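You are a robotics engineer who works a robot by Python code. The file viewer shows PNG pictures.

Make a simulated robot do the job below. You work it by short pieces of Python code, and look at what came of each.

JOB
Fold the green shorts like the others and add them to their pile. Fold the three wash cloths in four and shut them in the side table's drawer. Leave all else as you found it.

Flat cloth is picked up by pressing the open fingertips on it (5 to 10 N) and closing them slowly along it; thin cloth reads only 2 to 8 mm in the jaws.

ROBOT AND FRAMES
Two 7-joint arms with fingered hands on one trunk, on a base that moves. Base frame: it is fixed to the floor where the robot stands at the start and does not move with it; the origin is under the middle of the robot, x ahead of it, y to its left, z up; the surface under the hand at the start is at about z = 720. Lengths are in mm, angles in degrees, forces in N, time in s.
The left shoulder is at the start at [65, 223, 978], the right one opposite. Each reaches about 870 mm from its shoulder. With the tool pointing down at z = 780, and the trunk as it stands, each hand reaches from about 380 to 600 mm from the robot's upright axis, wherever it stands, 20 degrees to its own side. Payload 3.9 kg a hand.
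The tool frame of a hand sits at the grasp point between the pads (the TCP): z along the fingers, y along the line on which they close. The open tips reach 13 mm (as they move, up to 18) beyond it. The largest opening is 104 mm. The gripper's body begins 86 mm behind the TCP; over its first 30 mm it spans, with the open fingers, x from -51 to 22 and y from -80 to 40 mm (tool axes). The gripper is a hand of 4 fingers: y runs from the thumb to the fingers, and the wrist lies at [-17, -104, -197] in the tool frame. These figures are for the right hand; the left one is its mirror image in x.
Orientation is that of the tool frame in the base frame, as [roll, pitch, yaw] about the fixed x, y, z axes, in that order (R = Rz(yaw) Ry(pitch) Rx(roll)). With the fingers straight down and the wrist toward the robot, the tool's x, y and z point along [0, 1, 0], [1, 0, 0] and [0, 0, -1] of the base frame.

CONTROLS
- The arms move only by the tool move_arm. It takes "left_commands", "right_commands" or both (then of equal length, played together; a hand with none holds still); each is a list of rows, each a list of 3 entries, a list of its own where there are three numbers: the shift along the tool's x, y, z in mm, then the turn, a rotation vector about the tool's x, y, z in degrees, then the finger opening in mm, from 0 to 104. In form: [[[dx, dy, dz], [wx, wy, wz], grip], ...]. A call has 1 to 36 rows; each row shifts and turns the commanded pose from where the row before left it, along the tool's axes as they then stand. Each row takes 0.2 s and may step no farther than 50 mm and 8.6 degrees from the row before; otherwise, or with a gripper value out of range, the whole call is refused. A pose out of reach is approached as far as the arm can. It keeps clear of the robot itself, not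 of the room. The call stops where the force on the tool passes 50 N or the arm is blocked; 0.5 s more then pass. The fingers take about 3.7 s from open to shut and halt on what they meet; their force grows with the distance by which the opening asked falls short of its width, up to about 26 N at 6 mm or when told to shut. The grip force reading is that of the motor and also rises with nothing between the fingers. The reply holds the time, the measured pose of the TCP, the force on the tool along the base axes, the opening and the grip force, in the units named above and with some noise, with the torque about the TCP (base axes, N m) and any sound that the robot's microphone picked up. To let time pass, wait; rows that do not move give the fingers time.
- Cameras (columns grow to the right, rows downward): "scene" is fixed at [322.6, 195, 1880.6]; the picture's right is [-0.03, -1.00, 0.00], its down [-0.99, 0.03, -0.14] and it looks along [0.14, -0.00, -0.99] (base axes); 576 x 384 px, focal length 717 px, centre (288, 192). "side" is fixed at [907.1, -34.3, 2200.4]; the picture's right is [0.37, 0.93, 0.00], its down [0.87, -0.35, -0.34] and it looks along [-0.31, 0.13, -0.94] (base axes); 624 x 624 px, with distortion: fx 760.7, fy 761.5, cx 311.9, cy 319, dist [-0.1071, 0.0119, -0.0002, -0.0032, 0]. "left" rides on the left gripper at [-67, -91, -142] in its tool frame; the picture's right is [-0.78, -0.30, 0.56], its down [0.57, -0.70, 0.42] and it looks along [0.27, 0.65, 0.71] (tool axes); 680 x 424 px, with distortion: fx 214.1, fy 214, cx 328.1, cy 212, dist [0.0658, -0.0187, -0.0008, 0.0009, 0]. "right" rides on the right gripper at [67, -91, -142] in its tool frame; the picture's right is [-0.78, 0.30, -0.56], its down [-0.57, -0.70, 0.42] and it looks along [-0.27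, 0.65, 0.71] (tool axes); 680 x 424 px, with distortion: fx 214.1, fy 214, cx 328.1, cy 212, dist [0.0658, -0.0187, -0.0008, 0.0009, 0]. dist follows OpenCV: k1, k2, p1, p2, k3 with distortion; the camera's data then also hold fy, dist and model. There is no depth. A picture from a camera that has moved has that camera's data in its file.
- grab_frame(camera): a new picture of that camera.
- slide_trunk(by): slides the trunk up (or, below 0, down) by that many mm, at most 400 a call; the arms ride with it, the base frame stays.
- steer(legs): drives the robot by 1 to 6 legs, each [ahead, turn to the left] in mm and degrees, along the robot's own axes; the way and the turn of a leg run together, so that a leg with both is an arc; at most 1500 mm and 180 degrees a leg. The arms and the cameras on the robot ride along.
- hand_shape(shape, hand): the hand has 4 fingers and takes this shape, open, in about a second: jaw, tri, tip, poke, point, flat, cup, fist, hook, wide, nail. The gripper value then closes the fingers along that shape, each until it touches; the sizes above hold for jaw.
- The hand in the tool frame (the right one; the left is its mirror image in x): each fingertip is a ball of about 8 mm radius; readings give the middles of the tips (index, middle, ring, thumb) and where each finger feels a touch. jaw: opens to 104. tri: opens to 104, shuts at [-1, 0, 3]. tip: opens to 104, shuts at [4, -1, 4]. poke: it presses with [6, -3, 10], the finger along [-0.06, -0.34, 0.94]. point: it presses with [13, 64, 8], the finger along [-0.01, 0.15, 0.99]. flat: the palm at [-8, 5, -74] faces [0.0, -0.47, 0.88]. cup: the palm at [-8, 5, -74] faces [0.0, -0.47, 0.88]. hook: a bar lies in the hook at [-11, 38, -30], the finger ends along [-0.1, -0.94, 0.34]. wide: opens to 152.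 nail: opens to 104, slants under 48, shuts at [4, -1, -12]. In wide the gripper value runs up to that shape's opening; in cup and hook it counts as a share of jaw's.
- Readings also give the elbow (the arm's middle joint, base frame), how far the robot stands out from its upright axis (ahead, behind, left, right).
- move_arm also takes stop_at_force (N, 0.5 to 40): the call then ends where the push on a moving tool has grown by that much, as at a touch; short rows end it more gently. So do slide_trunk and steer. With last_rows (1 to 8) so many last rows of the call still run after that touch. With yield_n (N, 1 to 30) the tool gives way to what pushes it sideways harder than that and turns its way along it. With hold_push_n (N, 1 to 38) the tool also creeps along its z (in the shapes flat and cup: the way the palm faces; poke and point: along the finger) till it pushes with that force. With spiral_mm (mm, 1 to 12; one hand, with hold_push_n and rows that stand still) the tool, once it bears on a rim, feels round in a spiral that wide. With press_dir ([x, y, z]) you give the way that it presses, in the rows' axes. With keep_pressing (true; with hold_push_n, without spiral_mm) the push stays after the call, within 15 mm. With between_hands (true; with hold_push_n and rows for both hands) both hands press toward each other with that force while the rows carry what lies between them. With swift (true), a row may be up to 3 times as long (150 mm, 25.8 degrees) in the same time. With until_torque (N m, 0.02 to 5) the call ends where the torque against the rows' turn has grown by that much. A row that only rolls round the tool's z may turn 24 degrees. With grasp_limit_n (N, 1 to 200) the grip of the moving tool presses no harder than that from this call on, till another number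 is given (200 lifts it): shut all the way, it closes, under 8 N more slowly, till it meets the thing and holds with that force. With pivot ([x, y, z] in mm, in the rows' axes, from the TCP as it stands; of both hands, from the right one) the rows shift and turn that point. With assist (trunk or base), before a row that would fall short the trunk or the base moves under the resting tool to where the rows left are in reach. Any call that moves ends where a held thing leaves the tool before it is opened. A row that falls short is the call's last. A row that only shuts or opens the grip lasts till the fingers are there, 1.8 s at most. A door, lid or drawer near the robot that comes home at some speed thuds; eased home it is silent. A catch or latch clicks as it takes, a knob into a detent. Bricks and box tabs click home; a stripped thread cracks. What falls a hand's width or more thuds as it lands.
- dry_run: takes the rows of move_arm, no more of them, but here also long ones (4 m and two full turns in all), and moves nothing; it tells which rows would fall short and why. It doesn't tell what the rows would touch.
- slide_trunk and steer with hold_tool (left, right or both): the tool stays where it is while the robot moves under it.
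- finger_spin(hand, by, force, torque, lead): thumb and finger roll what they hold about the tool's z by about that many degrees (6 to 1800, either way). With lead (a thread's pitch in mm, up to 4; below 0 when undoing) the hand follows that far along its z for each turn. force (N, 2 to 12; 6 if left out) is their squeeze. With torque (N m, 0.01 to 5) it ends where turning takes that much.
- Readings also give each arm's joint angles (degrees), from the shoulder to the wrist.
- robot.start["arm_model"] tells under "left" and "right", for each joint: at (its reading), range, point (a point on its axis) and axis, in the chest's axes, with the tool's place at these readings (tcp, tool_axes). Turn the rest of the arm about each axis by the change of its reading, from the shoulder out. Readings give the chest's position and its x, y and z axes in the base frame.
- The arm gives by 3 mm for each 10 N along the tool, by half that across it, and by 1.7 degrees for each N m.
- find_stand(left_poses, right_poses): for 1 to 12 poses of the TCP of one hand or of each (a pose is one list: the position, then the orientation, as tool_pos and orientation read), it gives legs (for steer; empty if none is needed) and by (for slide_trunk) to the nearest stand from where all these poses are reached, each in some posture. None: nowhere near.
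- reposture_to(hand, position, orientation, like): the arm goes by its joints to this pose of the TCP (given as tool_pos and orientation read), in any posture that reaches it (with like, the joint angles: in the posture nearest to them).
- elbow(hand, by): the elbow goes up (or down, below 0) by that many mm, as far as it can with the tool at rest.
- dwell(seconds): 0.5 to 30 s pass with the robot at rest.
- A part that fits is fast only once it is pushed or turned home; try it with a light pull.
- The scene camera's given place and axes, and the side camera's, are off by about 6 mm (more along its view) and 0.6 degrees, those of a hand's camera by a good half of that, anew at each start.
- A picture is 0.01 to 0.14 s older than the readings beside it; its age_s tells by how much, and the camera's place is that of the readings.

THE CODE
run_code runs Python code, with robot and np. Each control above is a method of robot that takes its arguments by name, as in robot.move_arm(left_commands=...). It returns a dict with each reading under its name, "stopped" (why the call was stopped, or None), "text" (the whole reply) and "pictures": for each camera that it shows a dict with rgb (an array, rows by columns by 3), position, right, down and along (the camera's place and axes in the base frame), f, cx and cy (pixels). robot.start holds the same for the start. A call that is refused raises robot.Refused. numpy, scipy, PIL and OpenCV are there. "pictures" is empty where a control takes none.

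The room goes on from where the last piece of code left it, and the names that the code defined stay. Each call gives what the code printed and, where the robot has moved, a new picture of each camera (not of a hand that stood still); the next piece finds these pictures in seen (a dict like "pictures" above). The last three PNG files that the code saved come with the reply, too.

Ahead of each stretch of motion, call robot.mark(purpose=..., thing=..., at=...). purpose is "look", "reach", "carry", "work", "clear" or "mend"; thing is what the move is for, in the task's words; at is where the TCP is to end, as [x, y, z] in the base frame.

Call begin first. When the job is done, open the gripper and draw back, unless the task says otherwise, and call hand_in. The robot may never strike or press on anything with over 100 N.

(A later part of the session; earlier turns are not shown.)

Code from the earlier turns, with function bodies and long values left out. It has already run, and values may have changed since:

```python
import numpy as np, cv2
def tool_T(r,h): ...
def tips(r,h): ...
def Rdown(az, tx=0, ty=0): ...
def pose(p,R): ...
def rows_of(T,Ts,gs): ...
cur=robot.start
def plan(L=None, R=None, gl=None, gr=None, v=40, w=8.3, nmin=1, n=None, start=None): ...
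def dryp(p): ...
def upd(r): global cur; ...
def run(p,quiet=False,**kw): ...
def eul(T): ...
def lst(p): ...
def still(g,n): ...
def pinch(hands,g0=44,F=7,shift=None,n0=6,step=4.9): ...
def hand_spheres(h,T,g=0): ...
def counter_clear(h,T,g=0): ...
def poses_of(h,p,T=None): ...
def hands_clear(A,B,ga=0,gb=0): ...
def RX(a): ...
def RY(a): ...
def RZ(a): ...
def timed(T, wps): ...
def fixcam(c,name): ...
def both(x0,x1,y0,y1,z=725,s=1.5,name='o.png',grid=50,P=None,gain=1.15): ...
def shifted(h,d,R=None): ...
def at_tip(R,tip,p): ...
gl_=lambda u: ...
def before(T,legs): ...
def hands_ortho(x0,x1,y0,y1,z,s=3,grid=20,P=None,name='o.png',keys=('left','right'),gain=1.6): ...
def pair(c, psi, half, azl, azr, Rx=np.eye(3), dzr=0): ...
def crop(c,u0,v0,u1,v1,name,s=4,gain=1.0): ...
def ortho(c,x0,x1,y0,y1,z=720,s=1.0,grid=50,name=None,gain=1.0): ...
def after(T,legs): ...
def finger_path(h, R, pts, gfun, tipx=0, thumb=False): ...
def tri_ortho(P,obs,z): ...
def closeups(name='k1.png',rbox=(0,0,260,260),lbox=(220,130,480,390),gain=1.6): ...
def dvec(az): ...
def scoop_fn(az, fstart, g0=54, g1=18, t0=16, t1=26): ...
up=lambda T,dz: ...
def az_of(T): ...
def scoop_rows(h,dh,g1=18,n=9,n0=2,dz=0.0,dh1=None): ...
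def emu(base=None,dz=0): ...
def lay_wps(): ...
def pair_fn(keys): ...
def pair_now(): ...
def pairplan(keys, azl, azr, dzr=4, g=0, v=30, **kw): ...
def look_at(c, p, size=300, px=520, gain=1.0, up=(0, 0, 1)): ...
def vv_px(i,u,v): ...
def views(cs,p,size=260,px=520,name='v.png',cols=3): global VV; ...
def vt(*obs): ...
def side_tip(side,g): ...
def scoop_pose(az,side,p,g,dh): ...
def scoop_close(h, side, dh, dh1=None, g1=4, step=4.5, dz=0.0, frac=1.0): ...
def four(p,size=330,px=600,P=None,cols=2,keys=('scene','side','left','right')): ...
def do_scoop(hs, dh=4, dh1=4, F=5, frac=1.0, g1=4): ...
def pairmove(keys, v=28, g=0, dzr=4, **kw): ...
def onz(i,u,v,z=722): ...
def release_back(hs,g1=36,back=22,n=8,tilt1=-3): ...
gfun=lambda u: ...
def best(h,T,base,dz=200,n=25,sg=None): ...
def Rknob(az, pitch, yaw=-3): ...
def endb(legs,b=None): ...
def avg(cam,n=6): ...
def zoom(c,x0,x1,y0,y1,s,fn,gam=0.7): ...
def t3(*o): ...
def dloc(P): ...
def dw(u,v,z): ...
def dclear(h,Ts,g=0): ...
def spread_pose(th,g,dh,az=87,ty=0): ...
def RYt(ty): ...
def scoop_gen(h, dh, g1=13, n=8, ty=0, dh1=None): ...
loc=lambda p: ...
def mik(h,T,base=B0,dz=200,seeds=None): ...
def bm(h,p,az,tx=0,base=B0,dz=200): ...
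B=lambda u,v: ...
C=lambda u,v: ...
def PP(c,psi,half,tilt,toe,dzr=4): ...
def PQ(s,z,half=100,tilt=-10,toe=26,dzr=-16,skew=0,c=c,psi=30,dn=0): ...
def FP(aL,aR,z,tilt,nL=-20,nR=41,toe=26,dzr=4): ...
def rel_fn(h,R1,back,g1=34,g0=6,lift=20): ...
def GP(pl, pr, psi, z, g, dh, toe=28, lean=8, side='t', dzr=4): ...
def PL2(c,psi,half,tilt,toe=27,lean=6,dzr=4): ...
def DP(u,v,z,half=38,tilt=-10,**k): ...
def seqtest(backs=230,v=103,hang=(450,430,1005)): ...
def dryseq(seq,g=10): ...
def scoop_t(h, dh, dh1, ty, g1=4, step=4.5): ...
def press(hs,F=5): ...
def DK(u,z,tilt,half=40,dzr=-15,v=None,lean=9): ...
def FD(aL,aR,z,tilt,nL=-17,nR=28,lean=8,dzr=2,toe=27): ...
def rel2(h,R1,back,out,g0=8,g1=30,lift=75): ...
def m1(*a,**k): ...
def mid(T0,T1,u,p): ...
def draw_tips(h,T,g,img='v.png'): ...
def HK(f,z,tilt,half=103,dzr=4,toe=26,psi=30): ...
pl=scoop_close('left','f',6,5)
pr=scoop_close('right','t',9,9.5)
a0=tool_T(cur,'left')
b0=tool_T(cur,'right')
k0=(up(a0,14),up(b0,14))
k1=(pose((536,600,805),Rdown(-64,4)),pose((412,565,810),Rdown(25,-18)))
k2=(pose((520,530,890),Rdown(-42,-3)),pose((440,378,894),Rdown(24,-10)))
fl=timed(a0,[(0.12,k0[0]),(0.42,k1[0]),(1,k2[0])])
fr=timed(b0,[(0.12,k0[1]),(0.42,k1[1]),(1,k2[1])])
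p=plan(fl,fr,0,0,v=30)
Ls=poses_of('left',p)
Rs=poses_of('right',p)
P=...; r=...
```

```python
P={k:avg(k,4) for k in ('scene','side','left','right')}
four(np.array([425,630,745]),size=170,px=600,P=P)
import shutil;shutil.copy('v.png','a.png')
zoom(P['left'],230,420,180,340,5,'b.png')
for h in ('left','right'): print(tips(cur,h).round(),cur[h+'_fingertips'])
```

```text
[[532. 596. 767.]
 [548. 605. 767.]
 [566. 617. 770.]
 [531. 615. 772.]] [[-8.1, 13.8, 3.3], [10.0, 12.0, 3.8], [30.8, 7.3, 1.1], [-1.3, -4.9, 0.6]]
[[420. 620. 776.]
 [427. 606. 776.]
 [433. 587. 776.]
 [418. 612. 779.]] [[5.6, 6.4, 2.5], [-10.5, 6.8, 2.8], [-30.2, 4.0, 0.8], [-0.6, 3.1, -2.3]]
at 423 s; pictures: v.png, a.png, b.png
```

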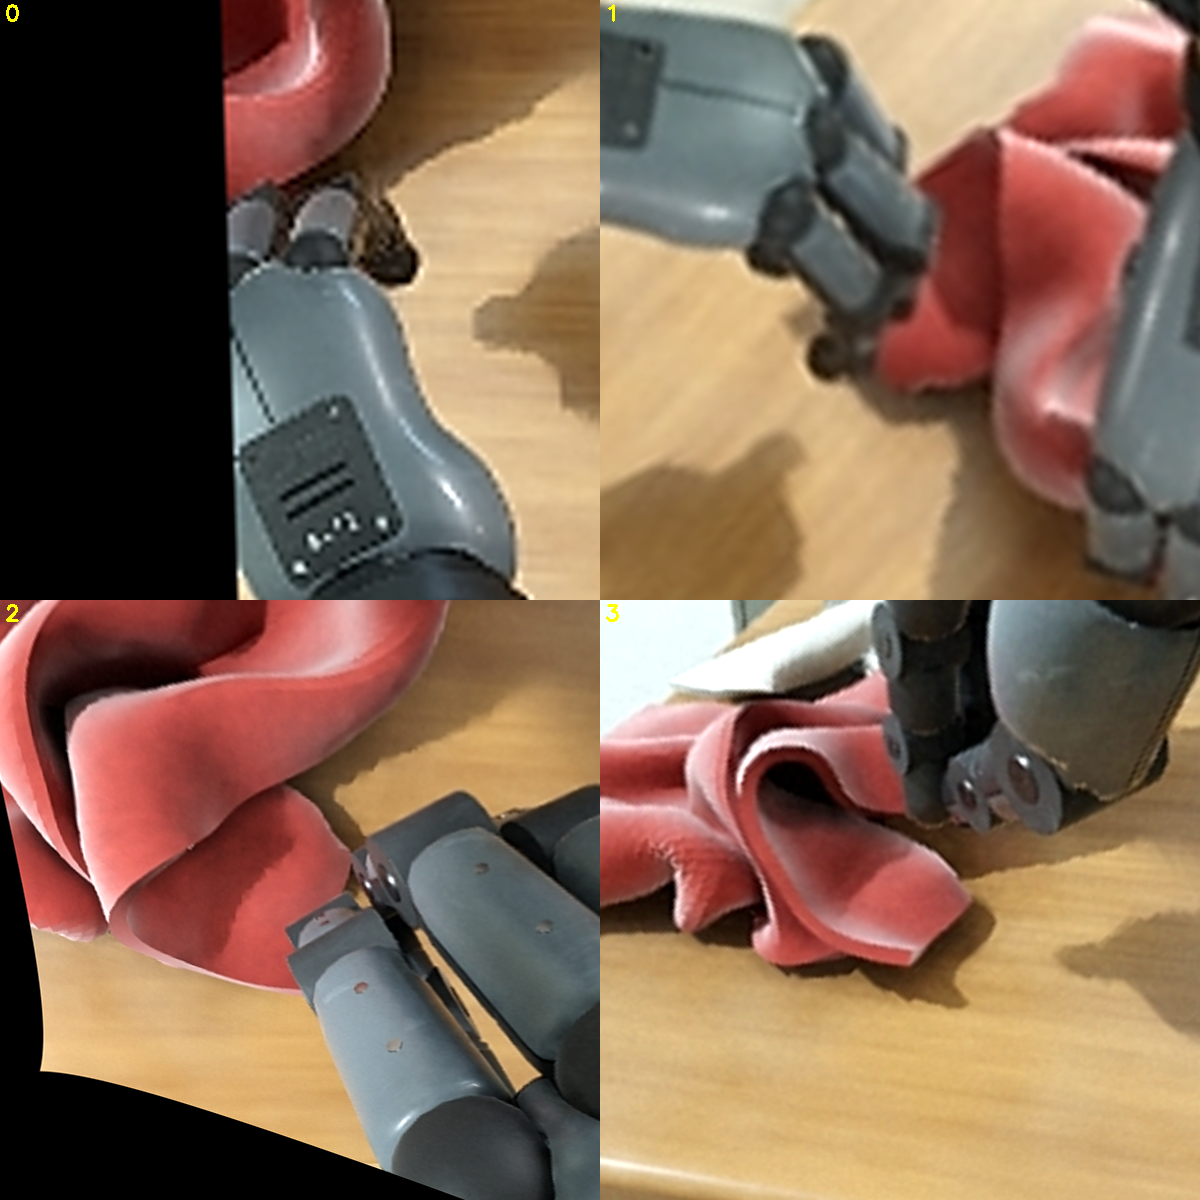

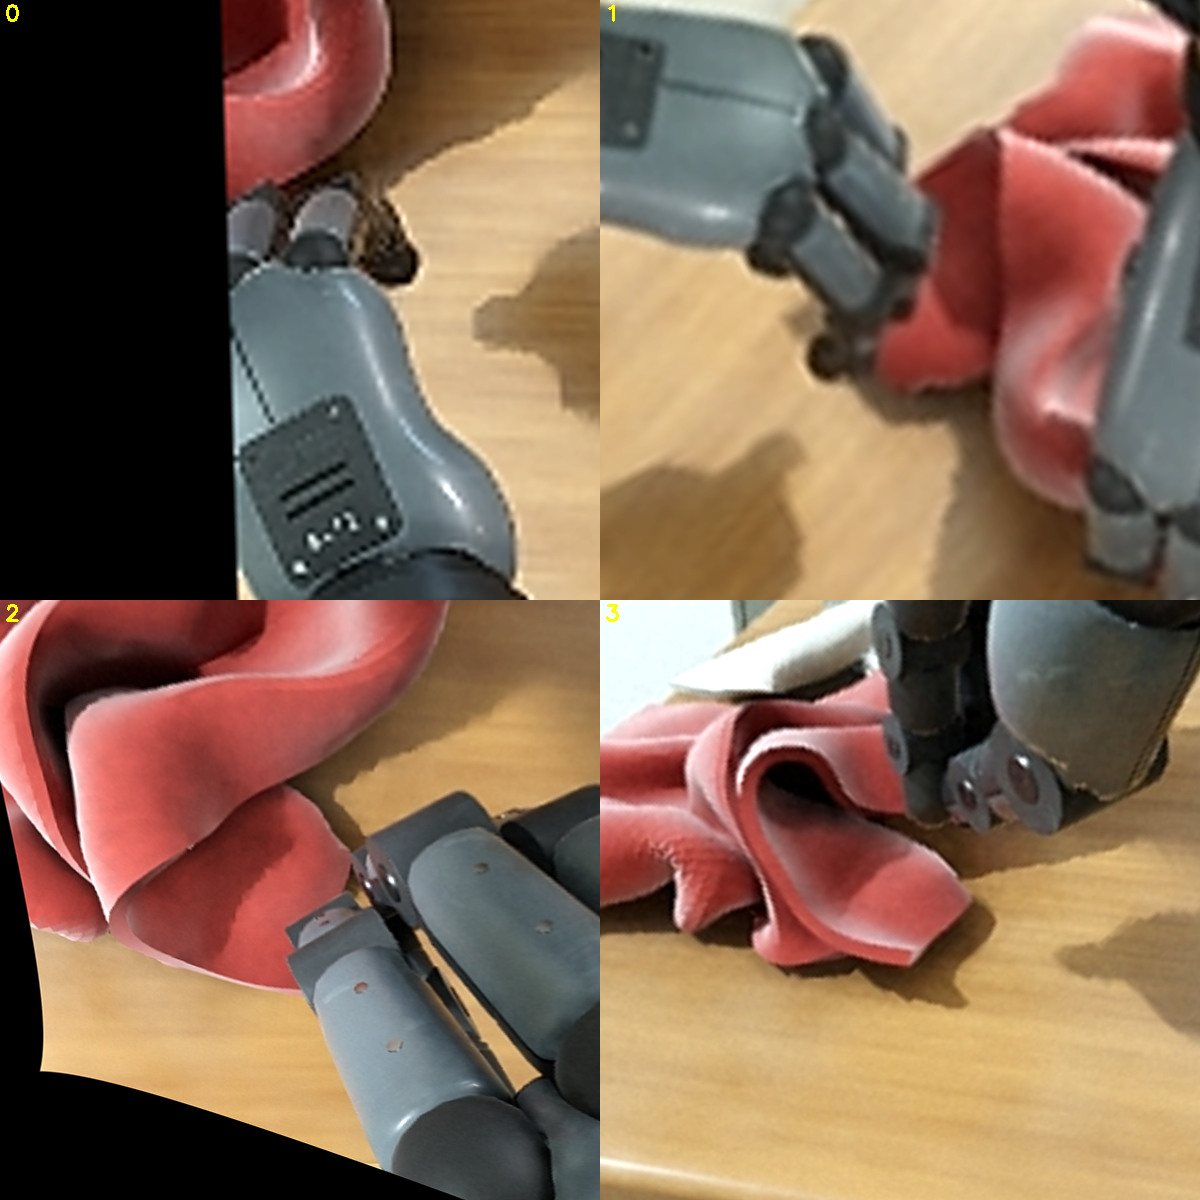

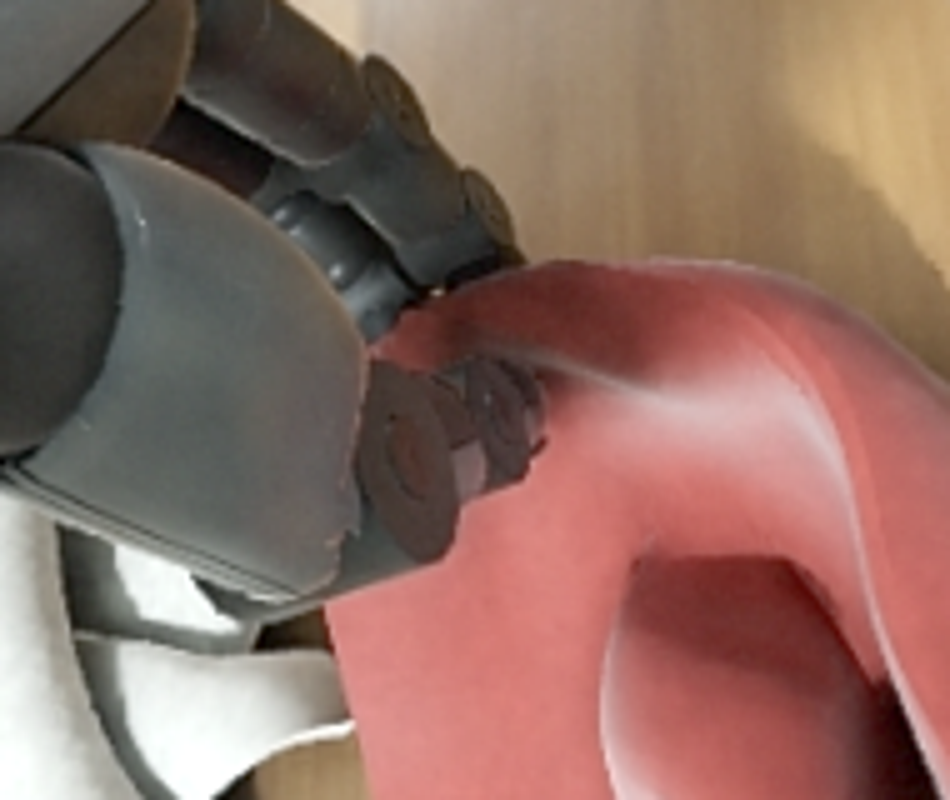

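```python
print('A',vt((3,912,962),(2,305,992)),onz(3,912,962,740),onz(3,912,962,745))
print('kink',vt((3,970,900),(2,350,862)),vt((3,970,900),(1,885,385)))
print('kink2',vt((3,935,855),(2,322,815)))
print('arch',vt((2,110,925),(1,998,135)),vt((2,110,925),(3,745,765)))
print('band',vt((2,280,788),(1,995,372)))
print('ledge',vt((3,835,942),(2,225,980)),vt((3,790,900),(2,170,962)))
print('bandmid',vt((2,195,845),(1,1001,260)))
```

```text
A (array([398.6, 626.2, 744.7]), array([2.3, 2.3])) [404.6 624.4 740. ] [398.8 623.9 745. ]
kink (array([435.6, 612.3, 738.4]), array([2.1, 2.1])) (array([435.7, 609.3, 738.4]), array([1.1, 1.1]))
kink2 (array([449. , 622.9, 745.2]), array([0.9, 0.9]))
arch (array([422.8, 679.3, 766.9]), array([1., 1.])) (array([425.3, 673. , 784.6]), array([2.8, 2.8]))
band (array([456.6, 633.8, 730.1]), array([0.8, 0.8]))
ledge (array([403.3, 648. , 745.5]), array([3.4, 3.4])) (array([410.6, 661.9, 752.9]), array([4.1, 4.1]))
bandmid (array([440.2, 659. , 741.8]), array([0.4, 0.4]))
at 423 s; pictures: none, as the robot has not moved
```

```python
print([onz(2,u,v,z).round() for u,v,z in ((130,895,782),(195,845,772),(280,788,760))])
A=np.array([399.5,625,0]);az=30;g=25;dh=23
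th1=A+10*dvec(30)+[0,0,735];th0=np.array([396,606,736.])
T1=scoop_pose(az,'t',th1,g,dh);T0=scoop_pose(az,'t',th0,g,dh);Tm=scoop_pose(az,'t',th0+[-1,-3,16],g,dh-1)
print((T1[:3,3]+T1[:3,:3]@side_tip('f',g)).round(),hands_clear(tool_T(cur,'left'),T1,8,g))
fr=timed(tool_T(cur,'right'),[(0.35,Tm),(0.6,T0),(1,T1)])
p=plan(None,fr,None,lambda u:min(g,6+u*60),n=8);print(dryp(p),[r[2] for r in p['right_commands']])
robot.mark(purpose='mend',thing='red wash cloth',at=lst(T1[:3,3]))
r=run(p)
P={k:avg(k,3) for k in ('scene','side','left','right')}
four(np.array([425,635,745]),size=170,px=600,P=P)
print(tips(cur,'right').round())
```

```text
[array([431., 672., 782.]), array([441., 658., 772.]), array([455., 637., 760.])]
[439. 648. 758.] 52.95289065233746
(8, 'every row is in reach') [10.153846153846153, 17.53846153846154, 25.0, 25.0, 25.0, 25.0, 25.0, 25.0]
t 424.7 stopped None base [-25.8, 435.1, -0.3] chest z 1204.2
l [534.4, 611.4, 772.2] az -67 z [-0.05, 0.11, -0.99] F [-0.1, 0.1, 0.4] open 8.3 gf 25.8 q [74, 58, -116, 77, -30, 26, 102] el [289, 835, 1194]
r [422.2, 637.9, 749.7] az 30 z [0.5, 0.29, -0.82] F [0.6, 0.1, -0.7] open 25.3 gf 0.0 q [57, 8, -115, 76, -31, -65, 126] el [288, 237, 1034]
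   right joints allow a turn about the tool's z of : [60.0, -90.0]
[[434. 655. 758.]
 [445. 638. 758.]
 [453. 619. 761.]
 [409. 630. 735.]]
at 425 s; pictures: scene, right, side, v.png
```

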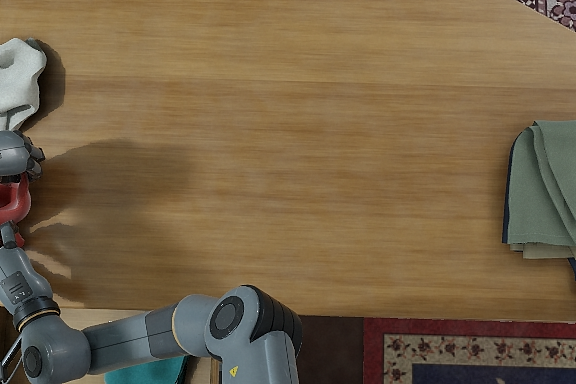

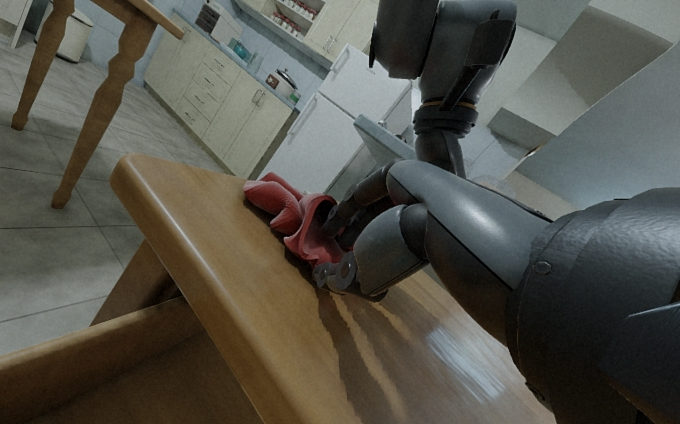

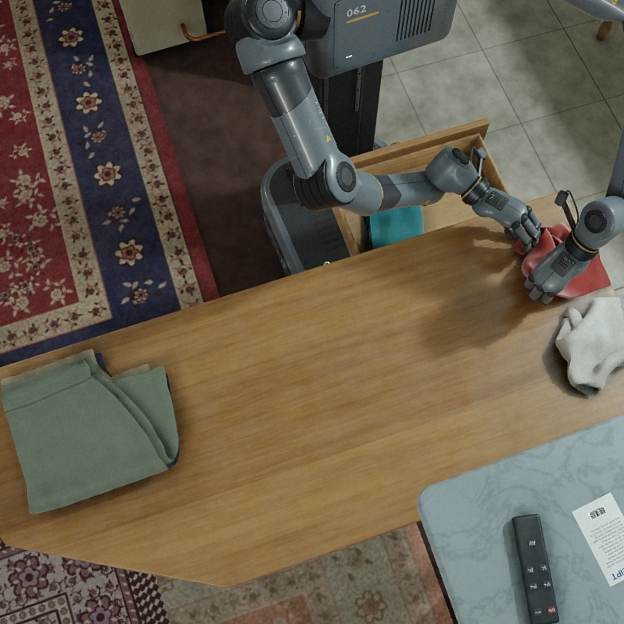

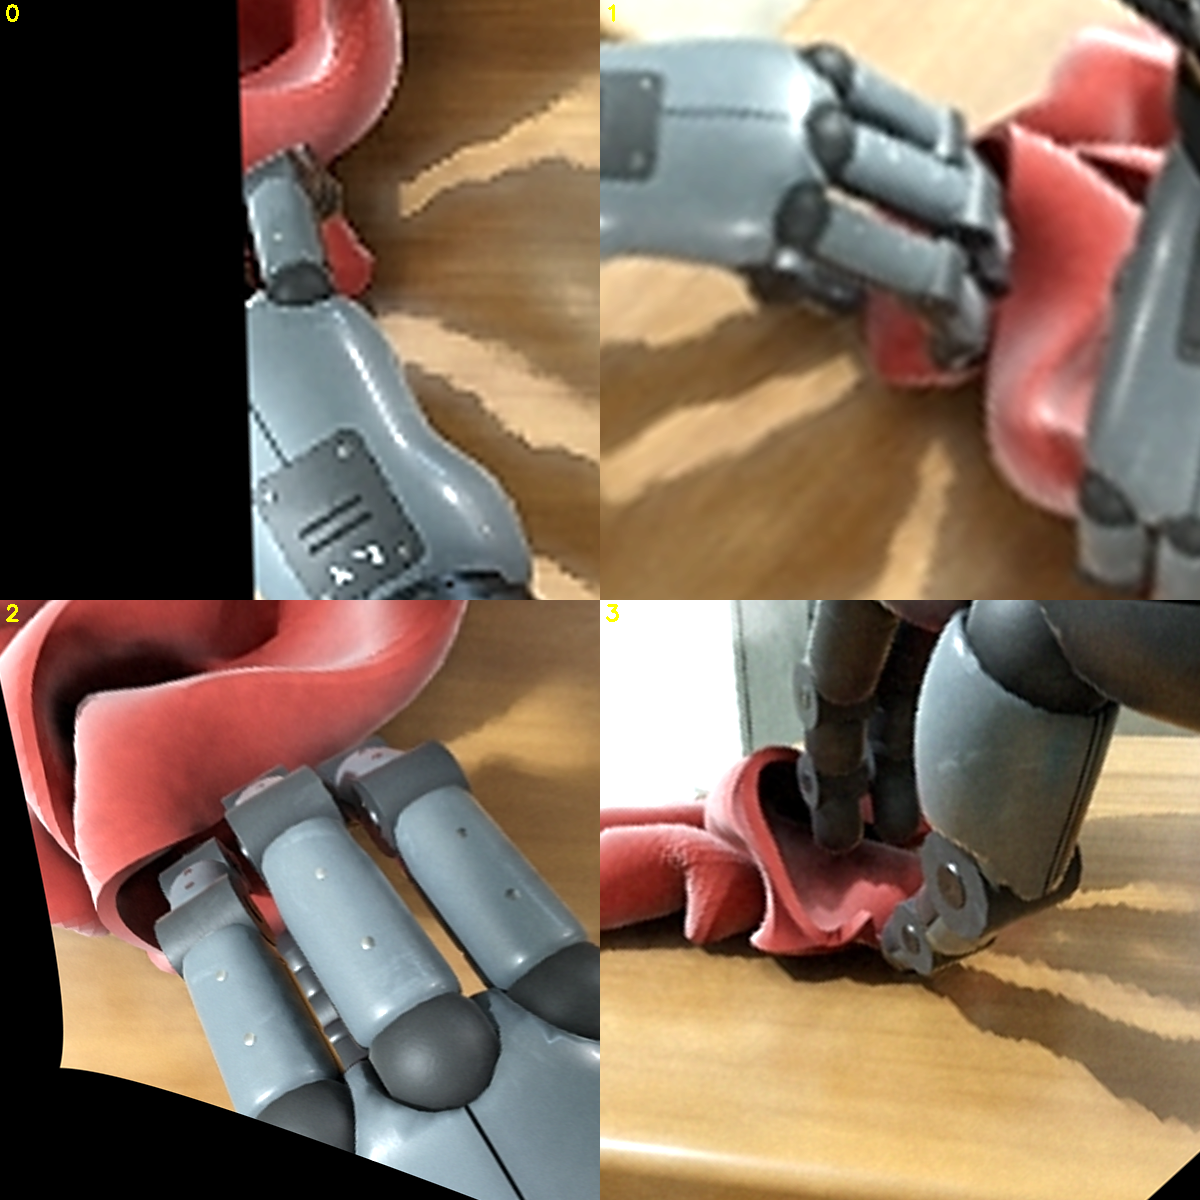

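```python
print(onz(3,865,912,750),onz(3,865,912,755))
four(np.array([420,640,745]),size=80,px=600,P=P,keys=('side','left','right'),cols=3)
```

```text
[403.5 641.8 750. ] [391.7 640.  755. ]
at 425 s; pictures: v.png
```

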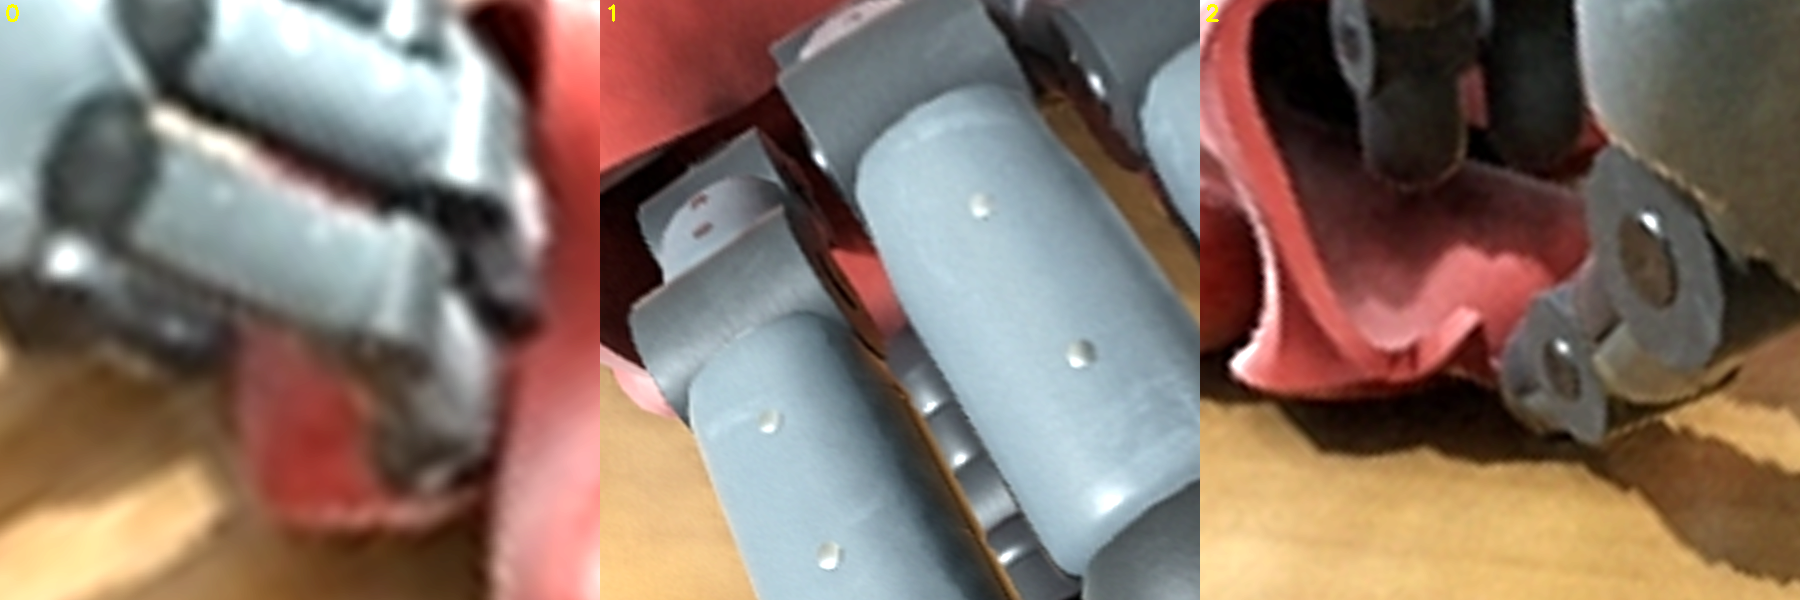

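```python
az=36;g=37;dh=5
f1=np.array([440,649,738.5])
T1=scoop_pose(az,'t',f1-np.sqrt((g+17)**2-dh**2)*dvec(az)-[0,0,dh],g,dh)
print(hands_clear(tool_T(cur,'left'),T1,8,g))
T0=tool_T(cur,'right');f0=T0[:3,3]+T0[:3,:3]@side_tip('f',25)
Ts=[];gs=[]
for u in (0.25,0.5,0.75,1):
    gg=25+(g-25)*min(1,u*1.4);d=23+(dh-23)*u;a=30+(az-30)*u;f=f0+(f1-f0)*u
    Ts.append(scoop_pose(a,'t',f-np.sqrt((gg+17)**2-d**2)*dvec(a)-[0,0,d],gg,d));gs.append(gg)
p={'right_commands':rows_of(T0,Ts,gs)};print(dryp(p),[np.linalg.norm(r[1]).round(1) for r in p['right_commands']])
if max(np.linalg.norm(r[1]) for r in p['right_commands'])<8.6:
    r=run(p,quiet=True);press(['right'],5)
    P={k:avg(k,3) for k in ('scene','side','left','right')}
    four(np.array([425,635,745]),size=150,px=600,P=P)
    print(tips(cur,'right').round())
```

```text
37.49746026896578
(4, 'every row is in reach') [np.float64(10.1), np.float64(7.8), np.float64(6.3), np.float64(5.0)]
at 425 s; pictures: scene, side
```

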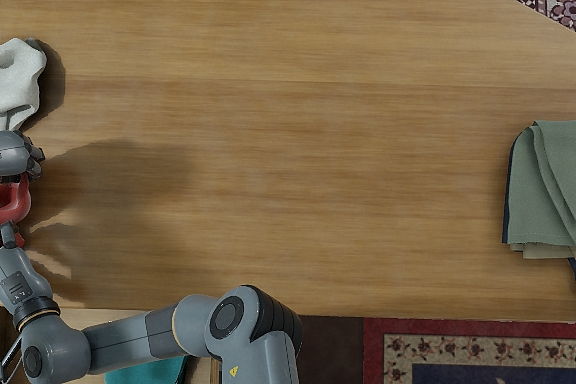

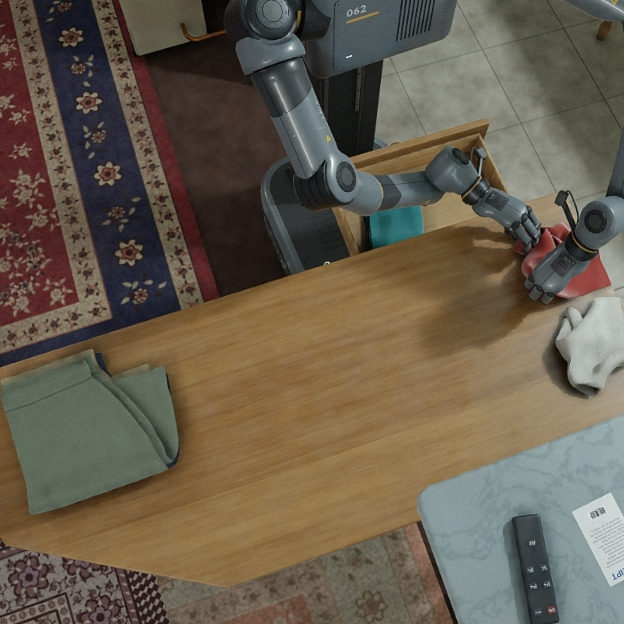

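```python
Ts=[];gs=[]
for u in (0.17,0.35,0.55,0.77,1):
    gg=25+(g-25)*min(1,u*1.4);d=23+(dh-23)*u;a=30+(az-30)*u;f=f0+(f1-f0)*u
    Ts.append(scoop_pose(a,'t',f-np.sqrt((gg+17)**2-d**2)*dvec(a)-[0,0,d],gg,d));gs.append(gg)
p={'right_commands':rows_of(T0,Ts,gs)};print(dryp(p),[np.linalg.norm(r[1]).round(1) for r in p['right_commands']])
r=run(p,quiet=True);press(['right'],5)
P={k:avg(k,3) for k in ('scene','side','left','right')}
four(np.array([425,635,745]),size=150,px=600,P=P)
print(tips(cur,'right').round())
```

```text
(5, 'every row is in reach') [np.float64(7.2), np.float64(6.2), np.float64(5.8), np.float64(5.3), np.float64(4.6)]
right pressed [0.8, -0.7, 5.4] [739.  738.6 732.8] [None, None, None, [3.8, -30.9, 13.2]]
[[434. 657. 739.]
 [446. 641. 739.]
 [459. 624. 742.]
 [396. 619. 733.]]
at 427 s; pictures: scene, right, side, v.png
```

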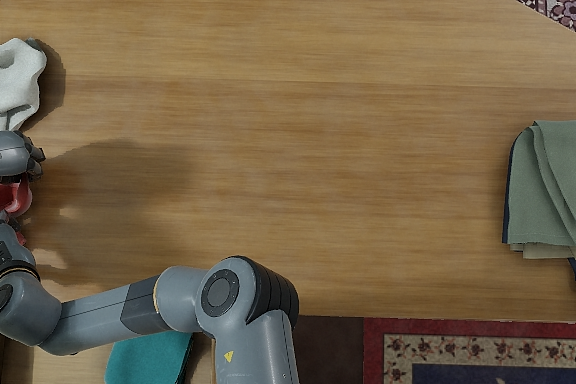

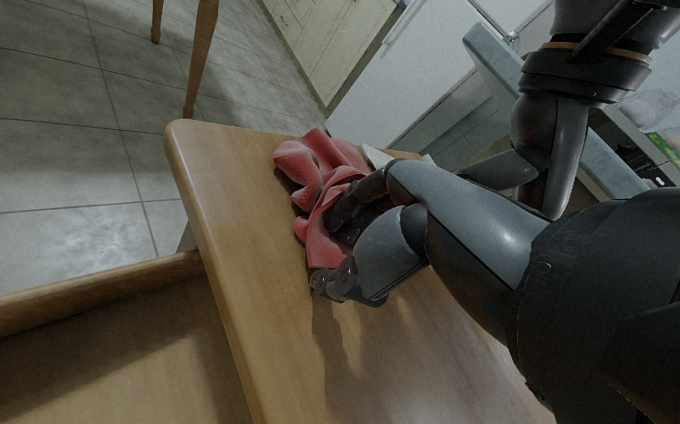

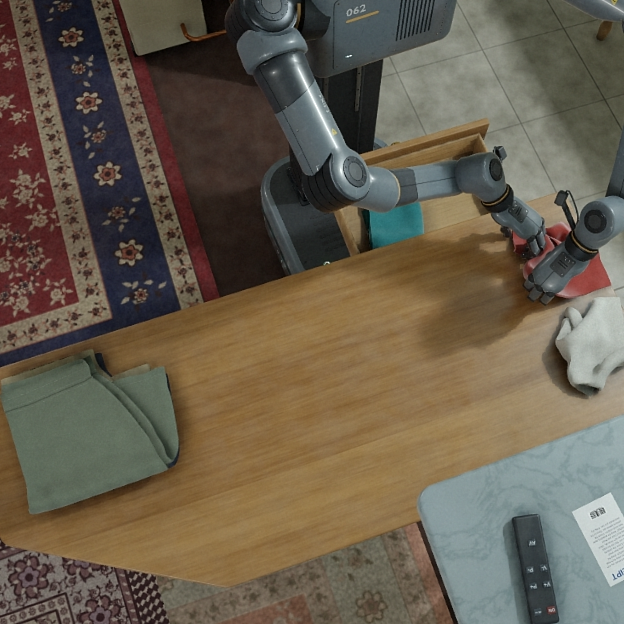

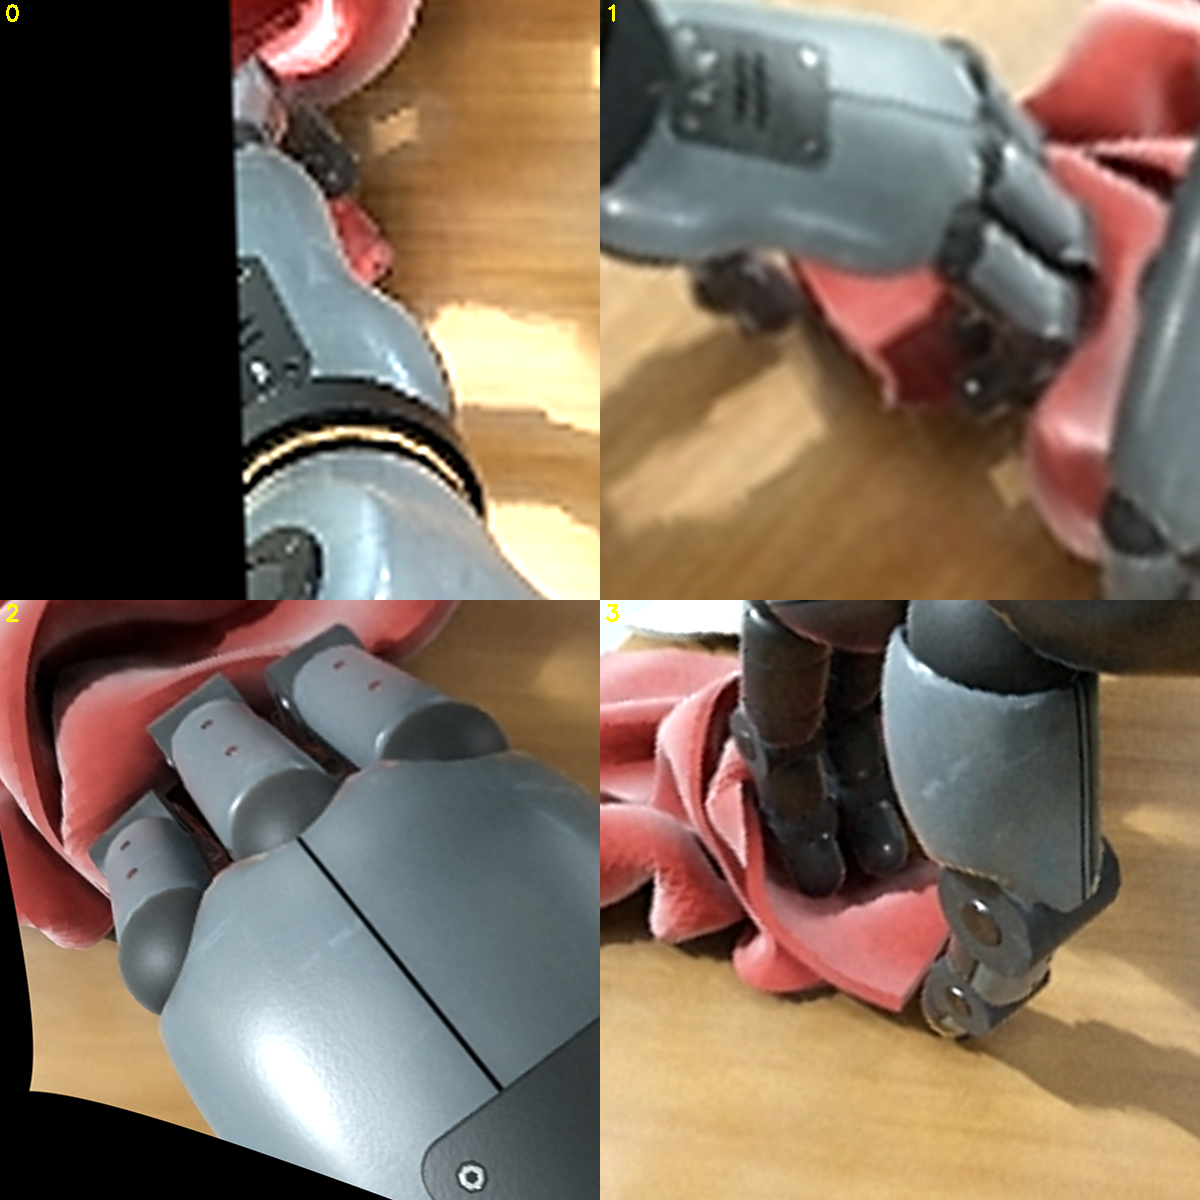

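```python
print(vt((3,900,1008),(1,788,255)))
r=run({'right_commands':scoop_close('right','t',5,4.5)},hold_push_n=5)
P={k:avg(k,3) for k in ('scene','side','left','right')}
four(np.array([430,640,745]),size=130,px=600,P=P)
print(tips(cur,'right').round(),cur['right_fingertips'])
```

```text
(array([393.5, 632. , 741.1]), array([0.9, 0.9]))
t 429.7 stopped None base [-25.8, 435.0, -0.3] chest z 1205.4
l [534.0, 610.9, 772.5] az -67 z [-0.05, 0.11, -0.99] F [-0.3, -0.1, 0.2] open 8.3 gf 25.8 q [74, 57, -116, 77, -30, 26, 102] el [289, 835, 1194]
r [430.2, 643.5, 738.4] az 36 z [0.23, 0.17, -0.96] F [-0.1, -1.0, 4.8] open 8.5 gf 25.5 q [62, 10, -110, 80, -8, -48, 108] el [307, 236, 1062]
   left_mean force : [-0.18, 0.02, 0.29]
   right_mean force : [-0.29, -0.98, 4.37]
   right joints allow a turn about the tool's z of : [60.0, -120.0]
[[436. 657. 739.]
 [447. 642. 738.]
 [454. 624. 739.]
 [426. 641. 737.]] [[7.7, 12.5, 3.1], [-10.8, 12.2, 4.1], [-29.6, 7.0, 1.7], [0.6, -4.7, -0.1]]
at 430 s; pictures: scene, right, side, v.png
```

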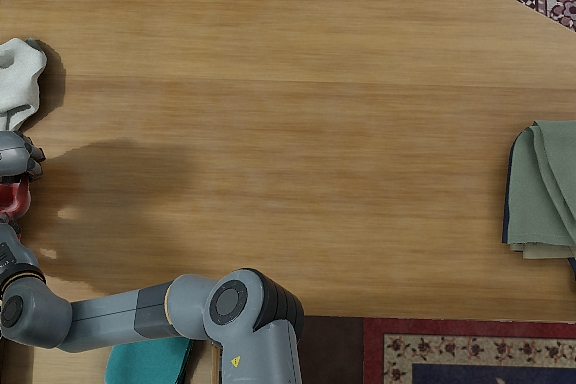

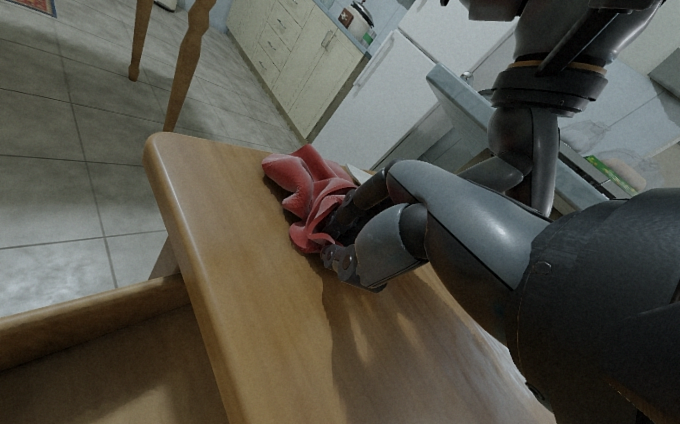

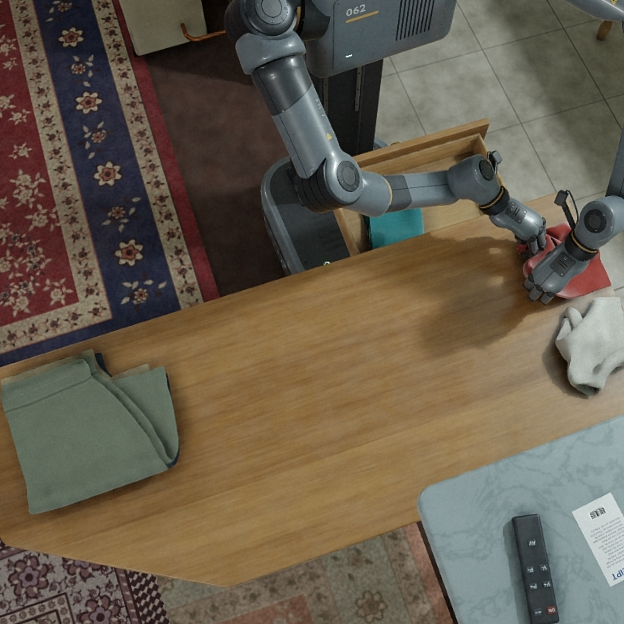

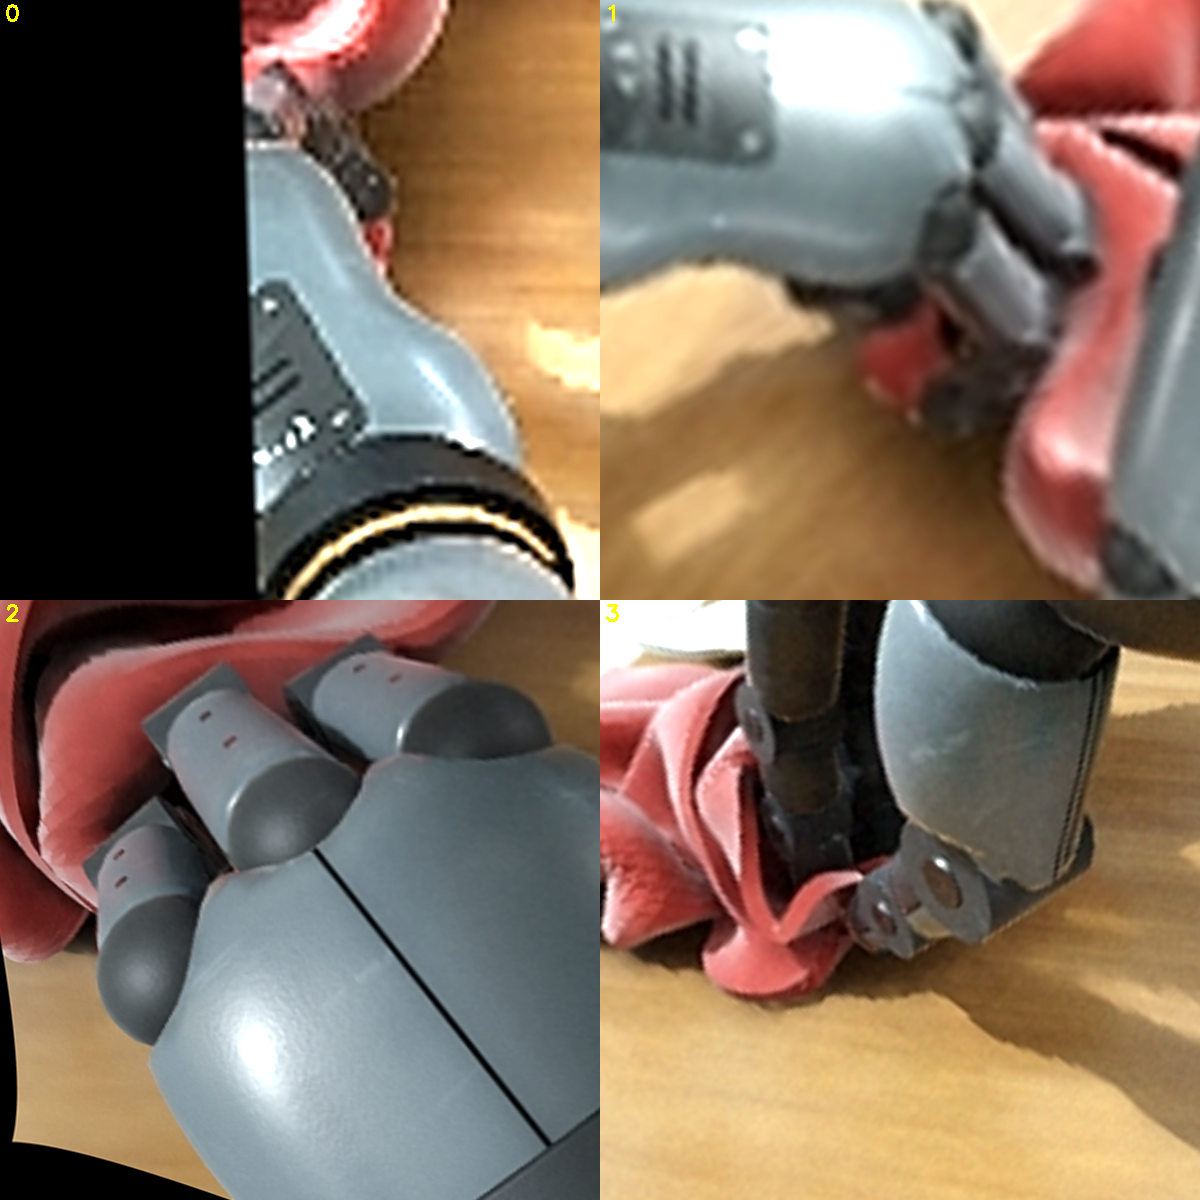

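```python
a0=tool_T(cur,'left');b0=tool_T(cur,'right')
k0=(up(a0,6),pose(b0[:3,3]+[-4,-4,16],b0[:3,:3]))
k1=(pose((538,600,815),Rdown(-63,4)),pose((412,572,812),Rdown(30,-16)))
k2=(pose((518,520,900),Rdown(-40,-3)),pose((440,378,904),Rdown(26,-10)))
fl=timed(a0,[(0.14,k0[0]),(0.45,k1[0]),(1,k2[0])]);fr=timed(b0,[(0.14,k0[1]),(0.45,k1[1]),(1,k2[1])])
p=plan(fl,fr,0,0,v=30);print(dryp(p))
Ls=poses_of('left',p);Rs=poses_of('right',p)
print([round(hands_clear(x,y)) for x,y in zip(Ls,Rs)],[round(np.linalg.norm(x[:3,3]-y[:3,3])) for x,y in zip(Ls,Rs)])
if 'every' in dryp(p)[1]:
    robot.mark(purpose='carry',thing='red wash cloth',at=lst(k2[0][:3,3]))
    r=run(p)
    P={k:avg(k,2) for k in ('scene','side','left','right')}
    four(np.array([480,470,830]),size=400,px=600,P=P)
```

```text
(17, 'every row is in reach')
[39, 39, 38, 37, 40, 46, 55, 62, 64, 68, 73, 80, 87, 93, 96, 99, 101] [114, 114, 114, 115, 118, 122, 126, 130, 133, 136, 139, 142, 146, 150, 154, 159, 162]
t 434.4 stopped None base [-25.8, 435.0, -0.3] chest z 1205.3
l [517.9, 520.8, 900.3] az -40 z [0.04, -0.04, -1.0] F [-0.1, 0.0, 0.0] open 8.2 gf 26.0 q [110, 58, -142, 108, -25, -6, 141] el [289, 800, 1336]
r [440.0, 379.1, 902.0] az 26 z [0.16, 0.07, -0.99] F [0.9, 0.4, -1.3] open 6.1 gf 26.1 q [76, 68, -109, 135, 4, -51, 98] el [257, 0, 1223]
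   left joints allow a turn about the tool's z of : [360.0, 0.0]
   right joints allow a turn about the tool's z of : [90.0, -260.0]
at 435 s; pictures: scene, right, left, side, v.png
```

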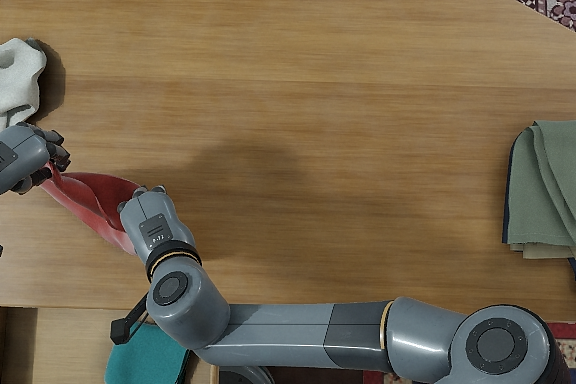

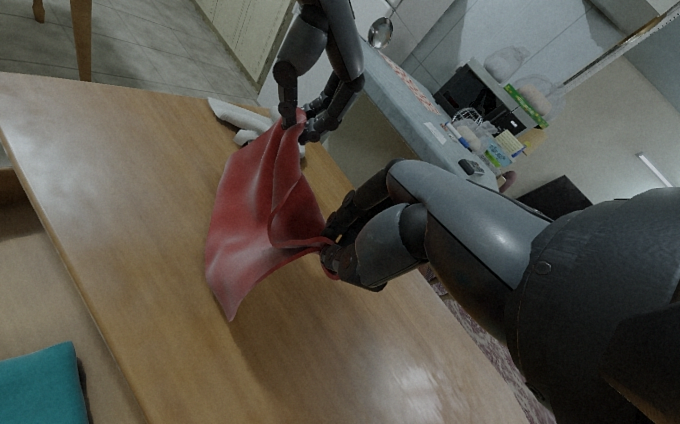

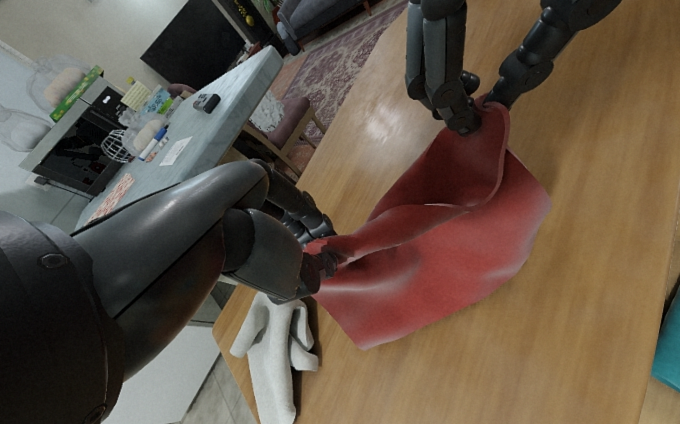

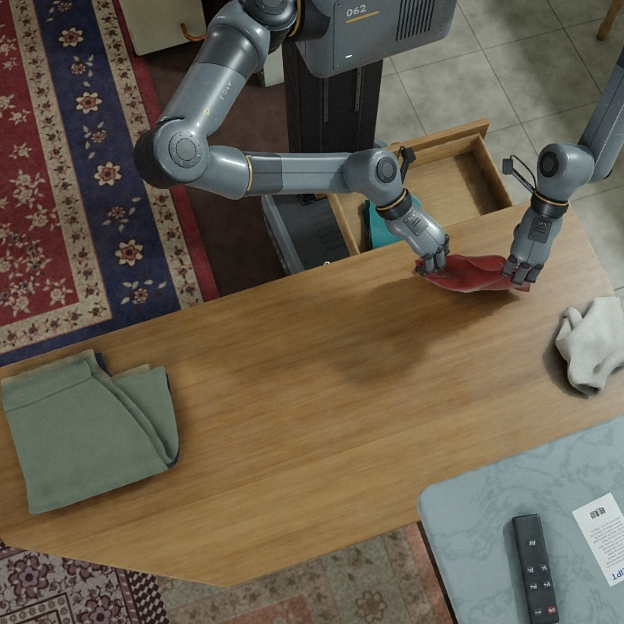

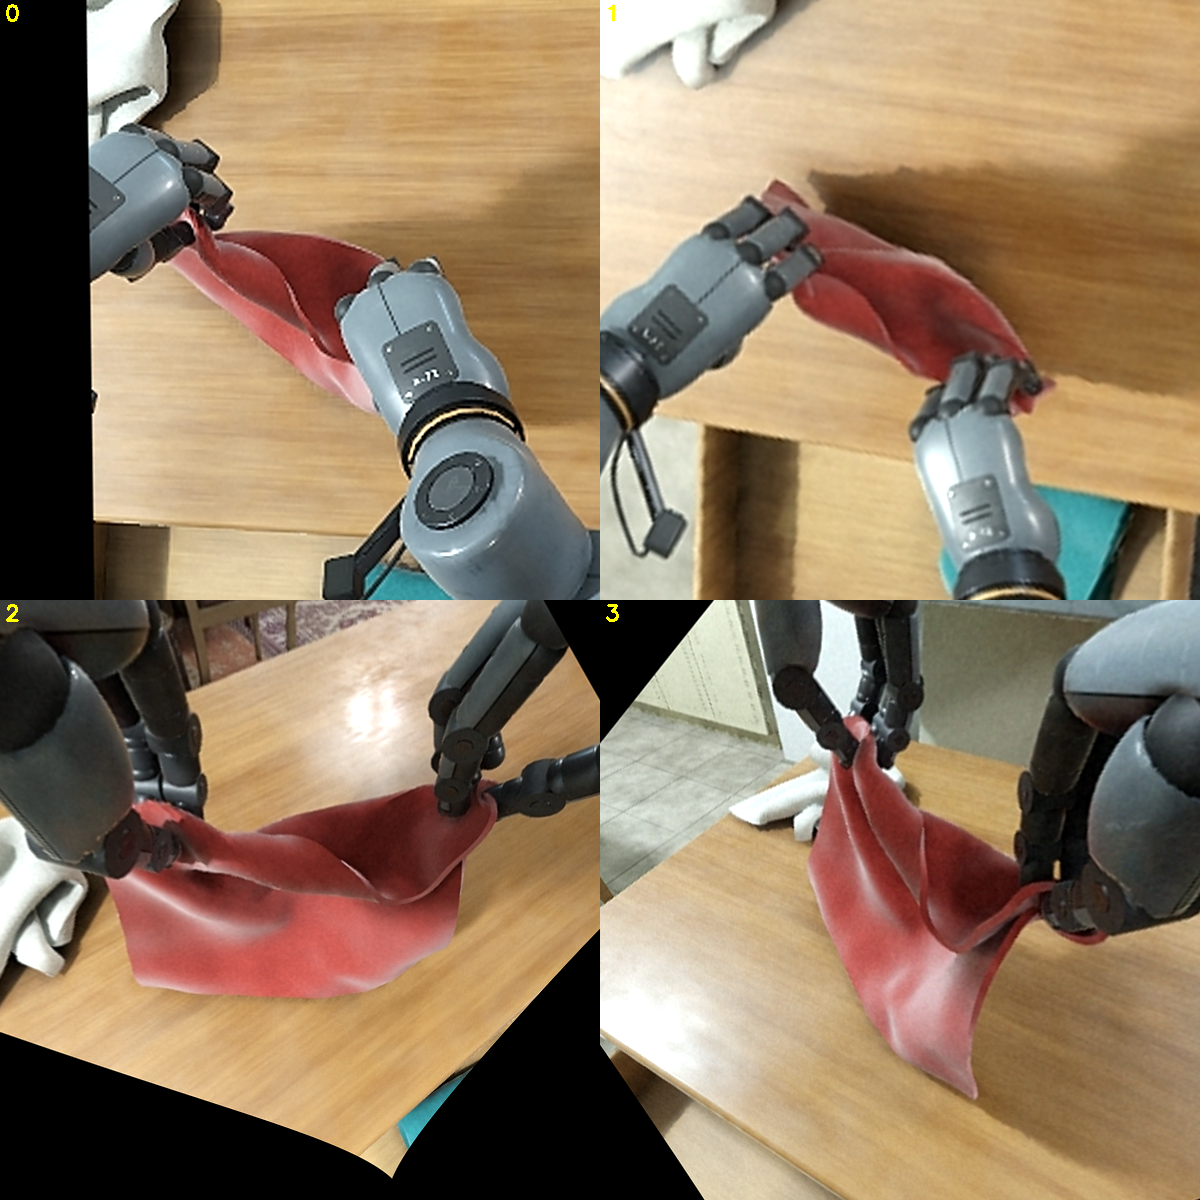

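```python
a0=tool_T(cur,'left');b0=tool_T(cur,'right')
k3=PP((490,325,975),2,93,-8,27)
k4=HK(0,1005,-10,half=98)
fl=timed(a0,[(0.45,k3[0]),(1,k4[0])]);fr=timed(b0,[(0.45,k3[1]),(1,k4[1])])
p=plan(fl,fr,0,0,v=32);print(dryp(p))
Ls=poses_of('left',p);Rs=poses_of('right',p)
print([round(hands_clear(x,y)) for x,y in zip(Ls,Rs)],[round(np.linalg.norm(x[:3,3]-y[:3,3])) for x,y in zip(Ls,Rs)])
b1=tuple(cur['robot x, y, heading'])
print([mik('left',T,b1,226) for T in (a0,k3[0],k4[0])])
print(dryseq([k3,k4,HK(140,865,-10),HK(10,745,-20)]))
```

```text
(15, 'every row is in reach')
[101, 102, 105, 107, 110, 112, 110, 112, 113, 115, 116, 116, 116, 116, 115] [163, 166, 171, 175, 180, 184, 186, 189, 191, 193, 195, 196, 196, 196, 196]
[(29, [13, 6, -16, 115, 21, -86, -12]), (23, [21, 6, -38, 121, -1, -92, 22]), (32, [115, 18, -100, 112, 64, -83, 126])]
every row is in reach
at 435 s; pictures: scene, side
```

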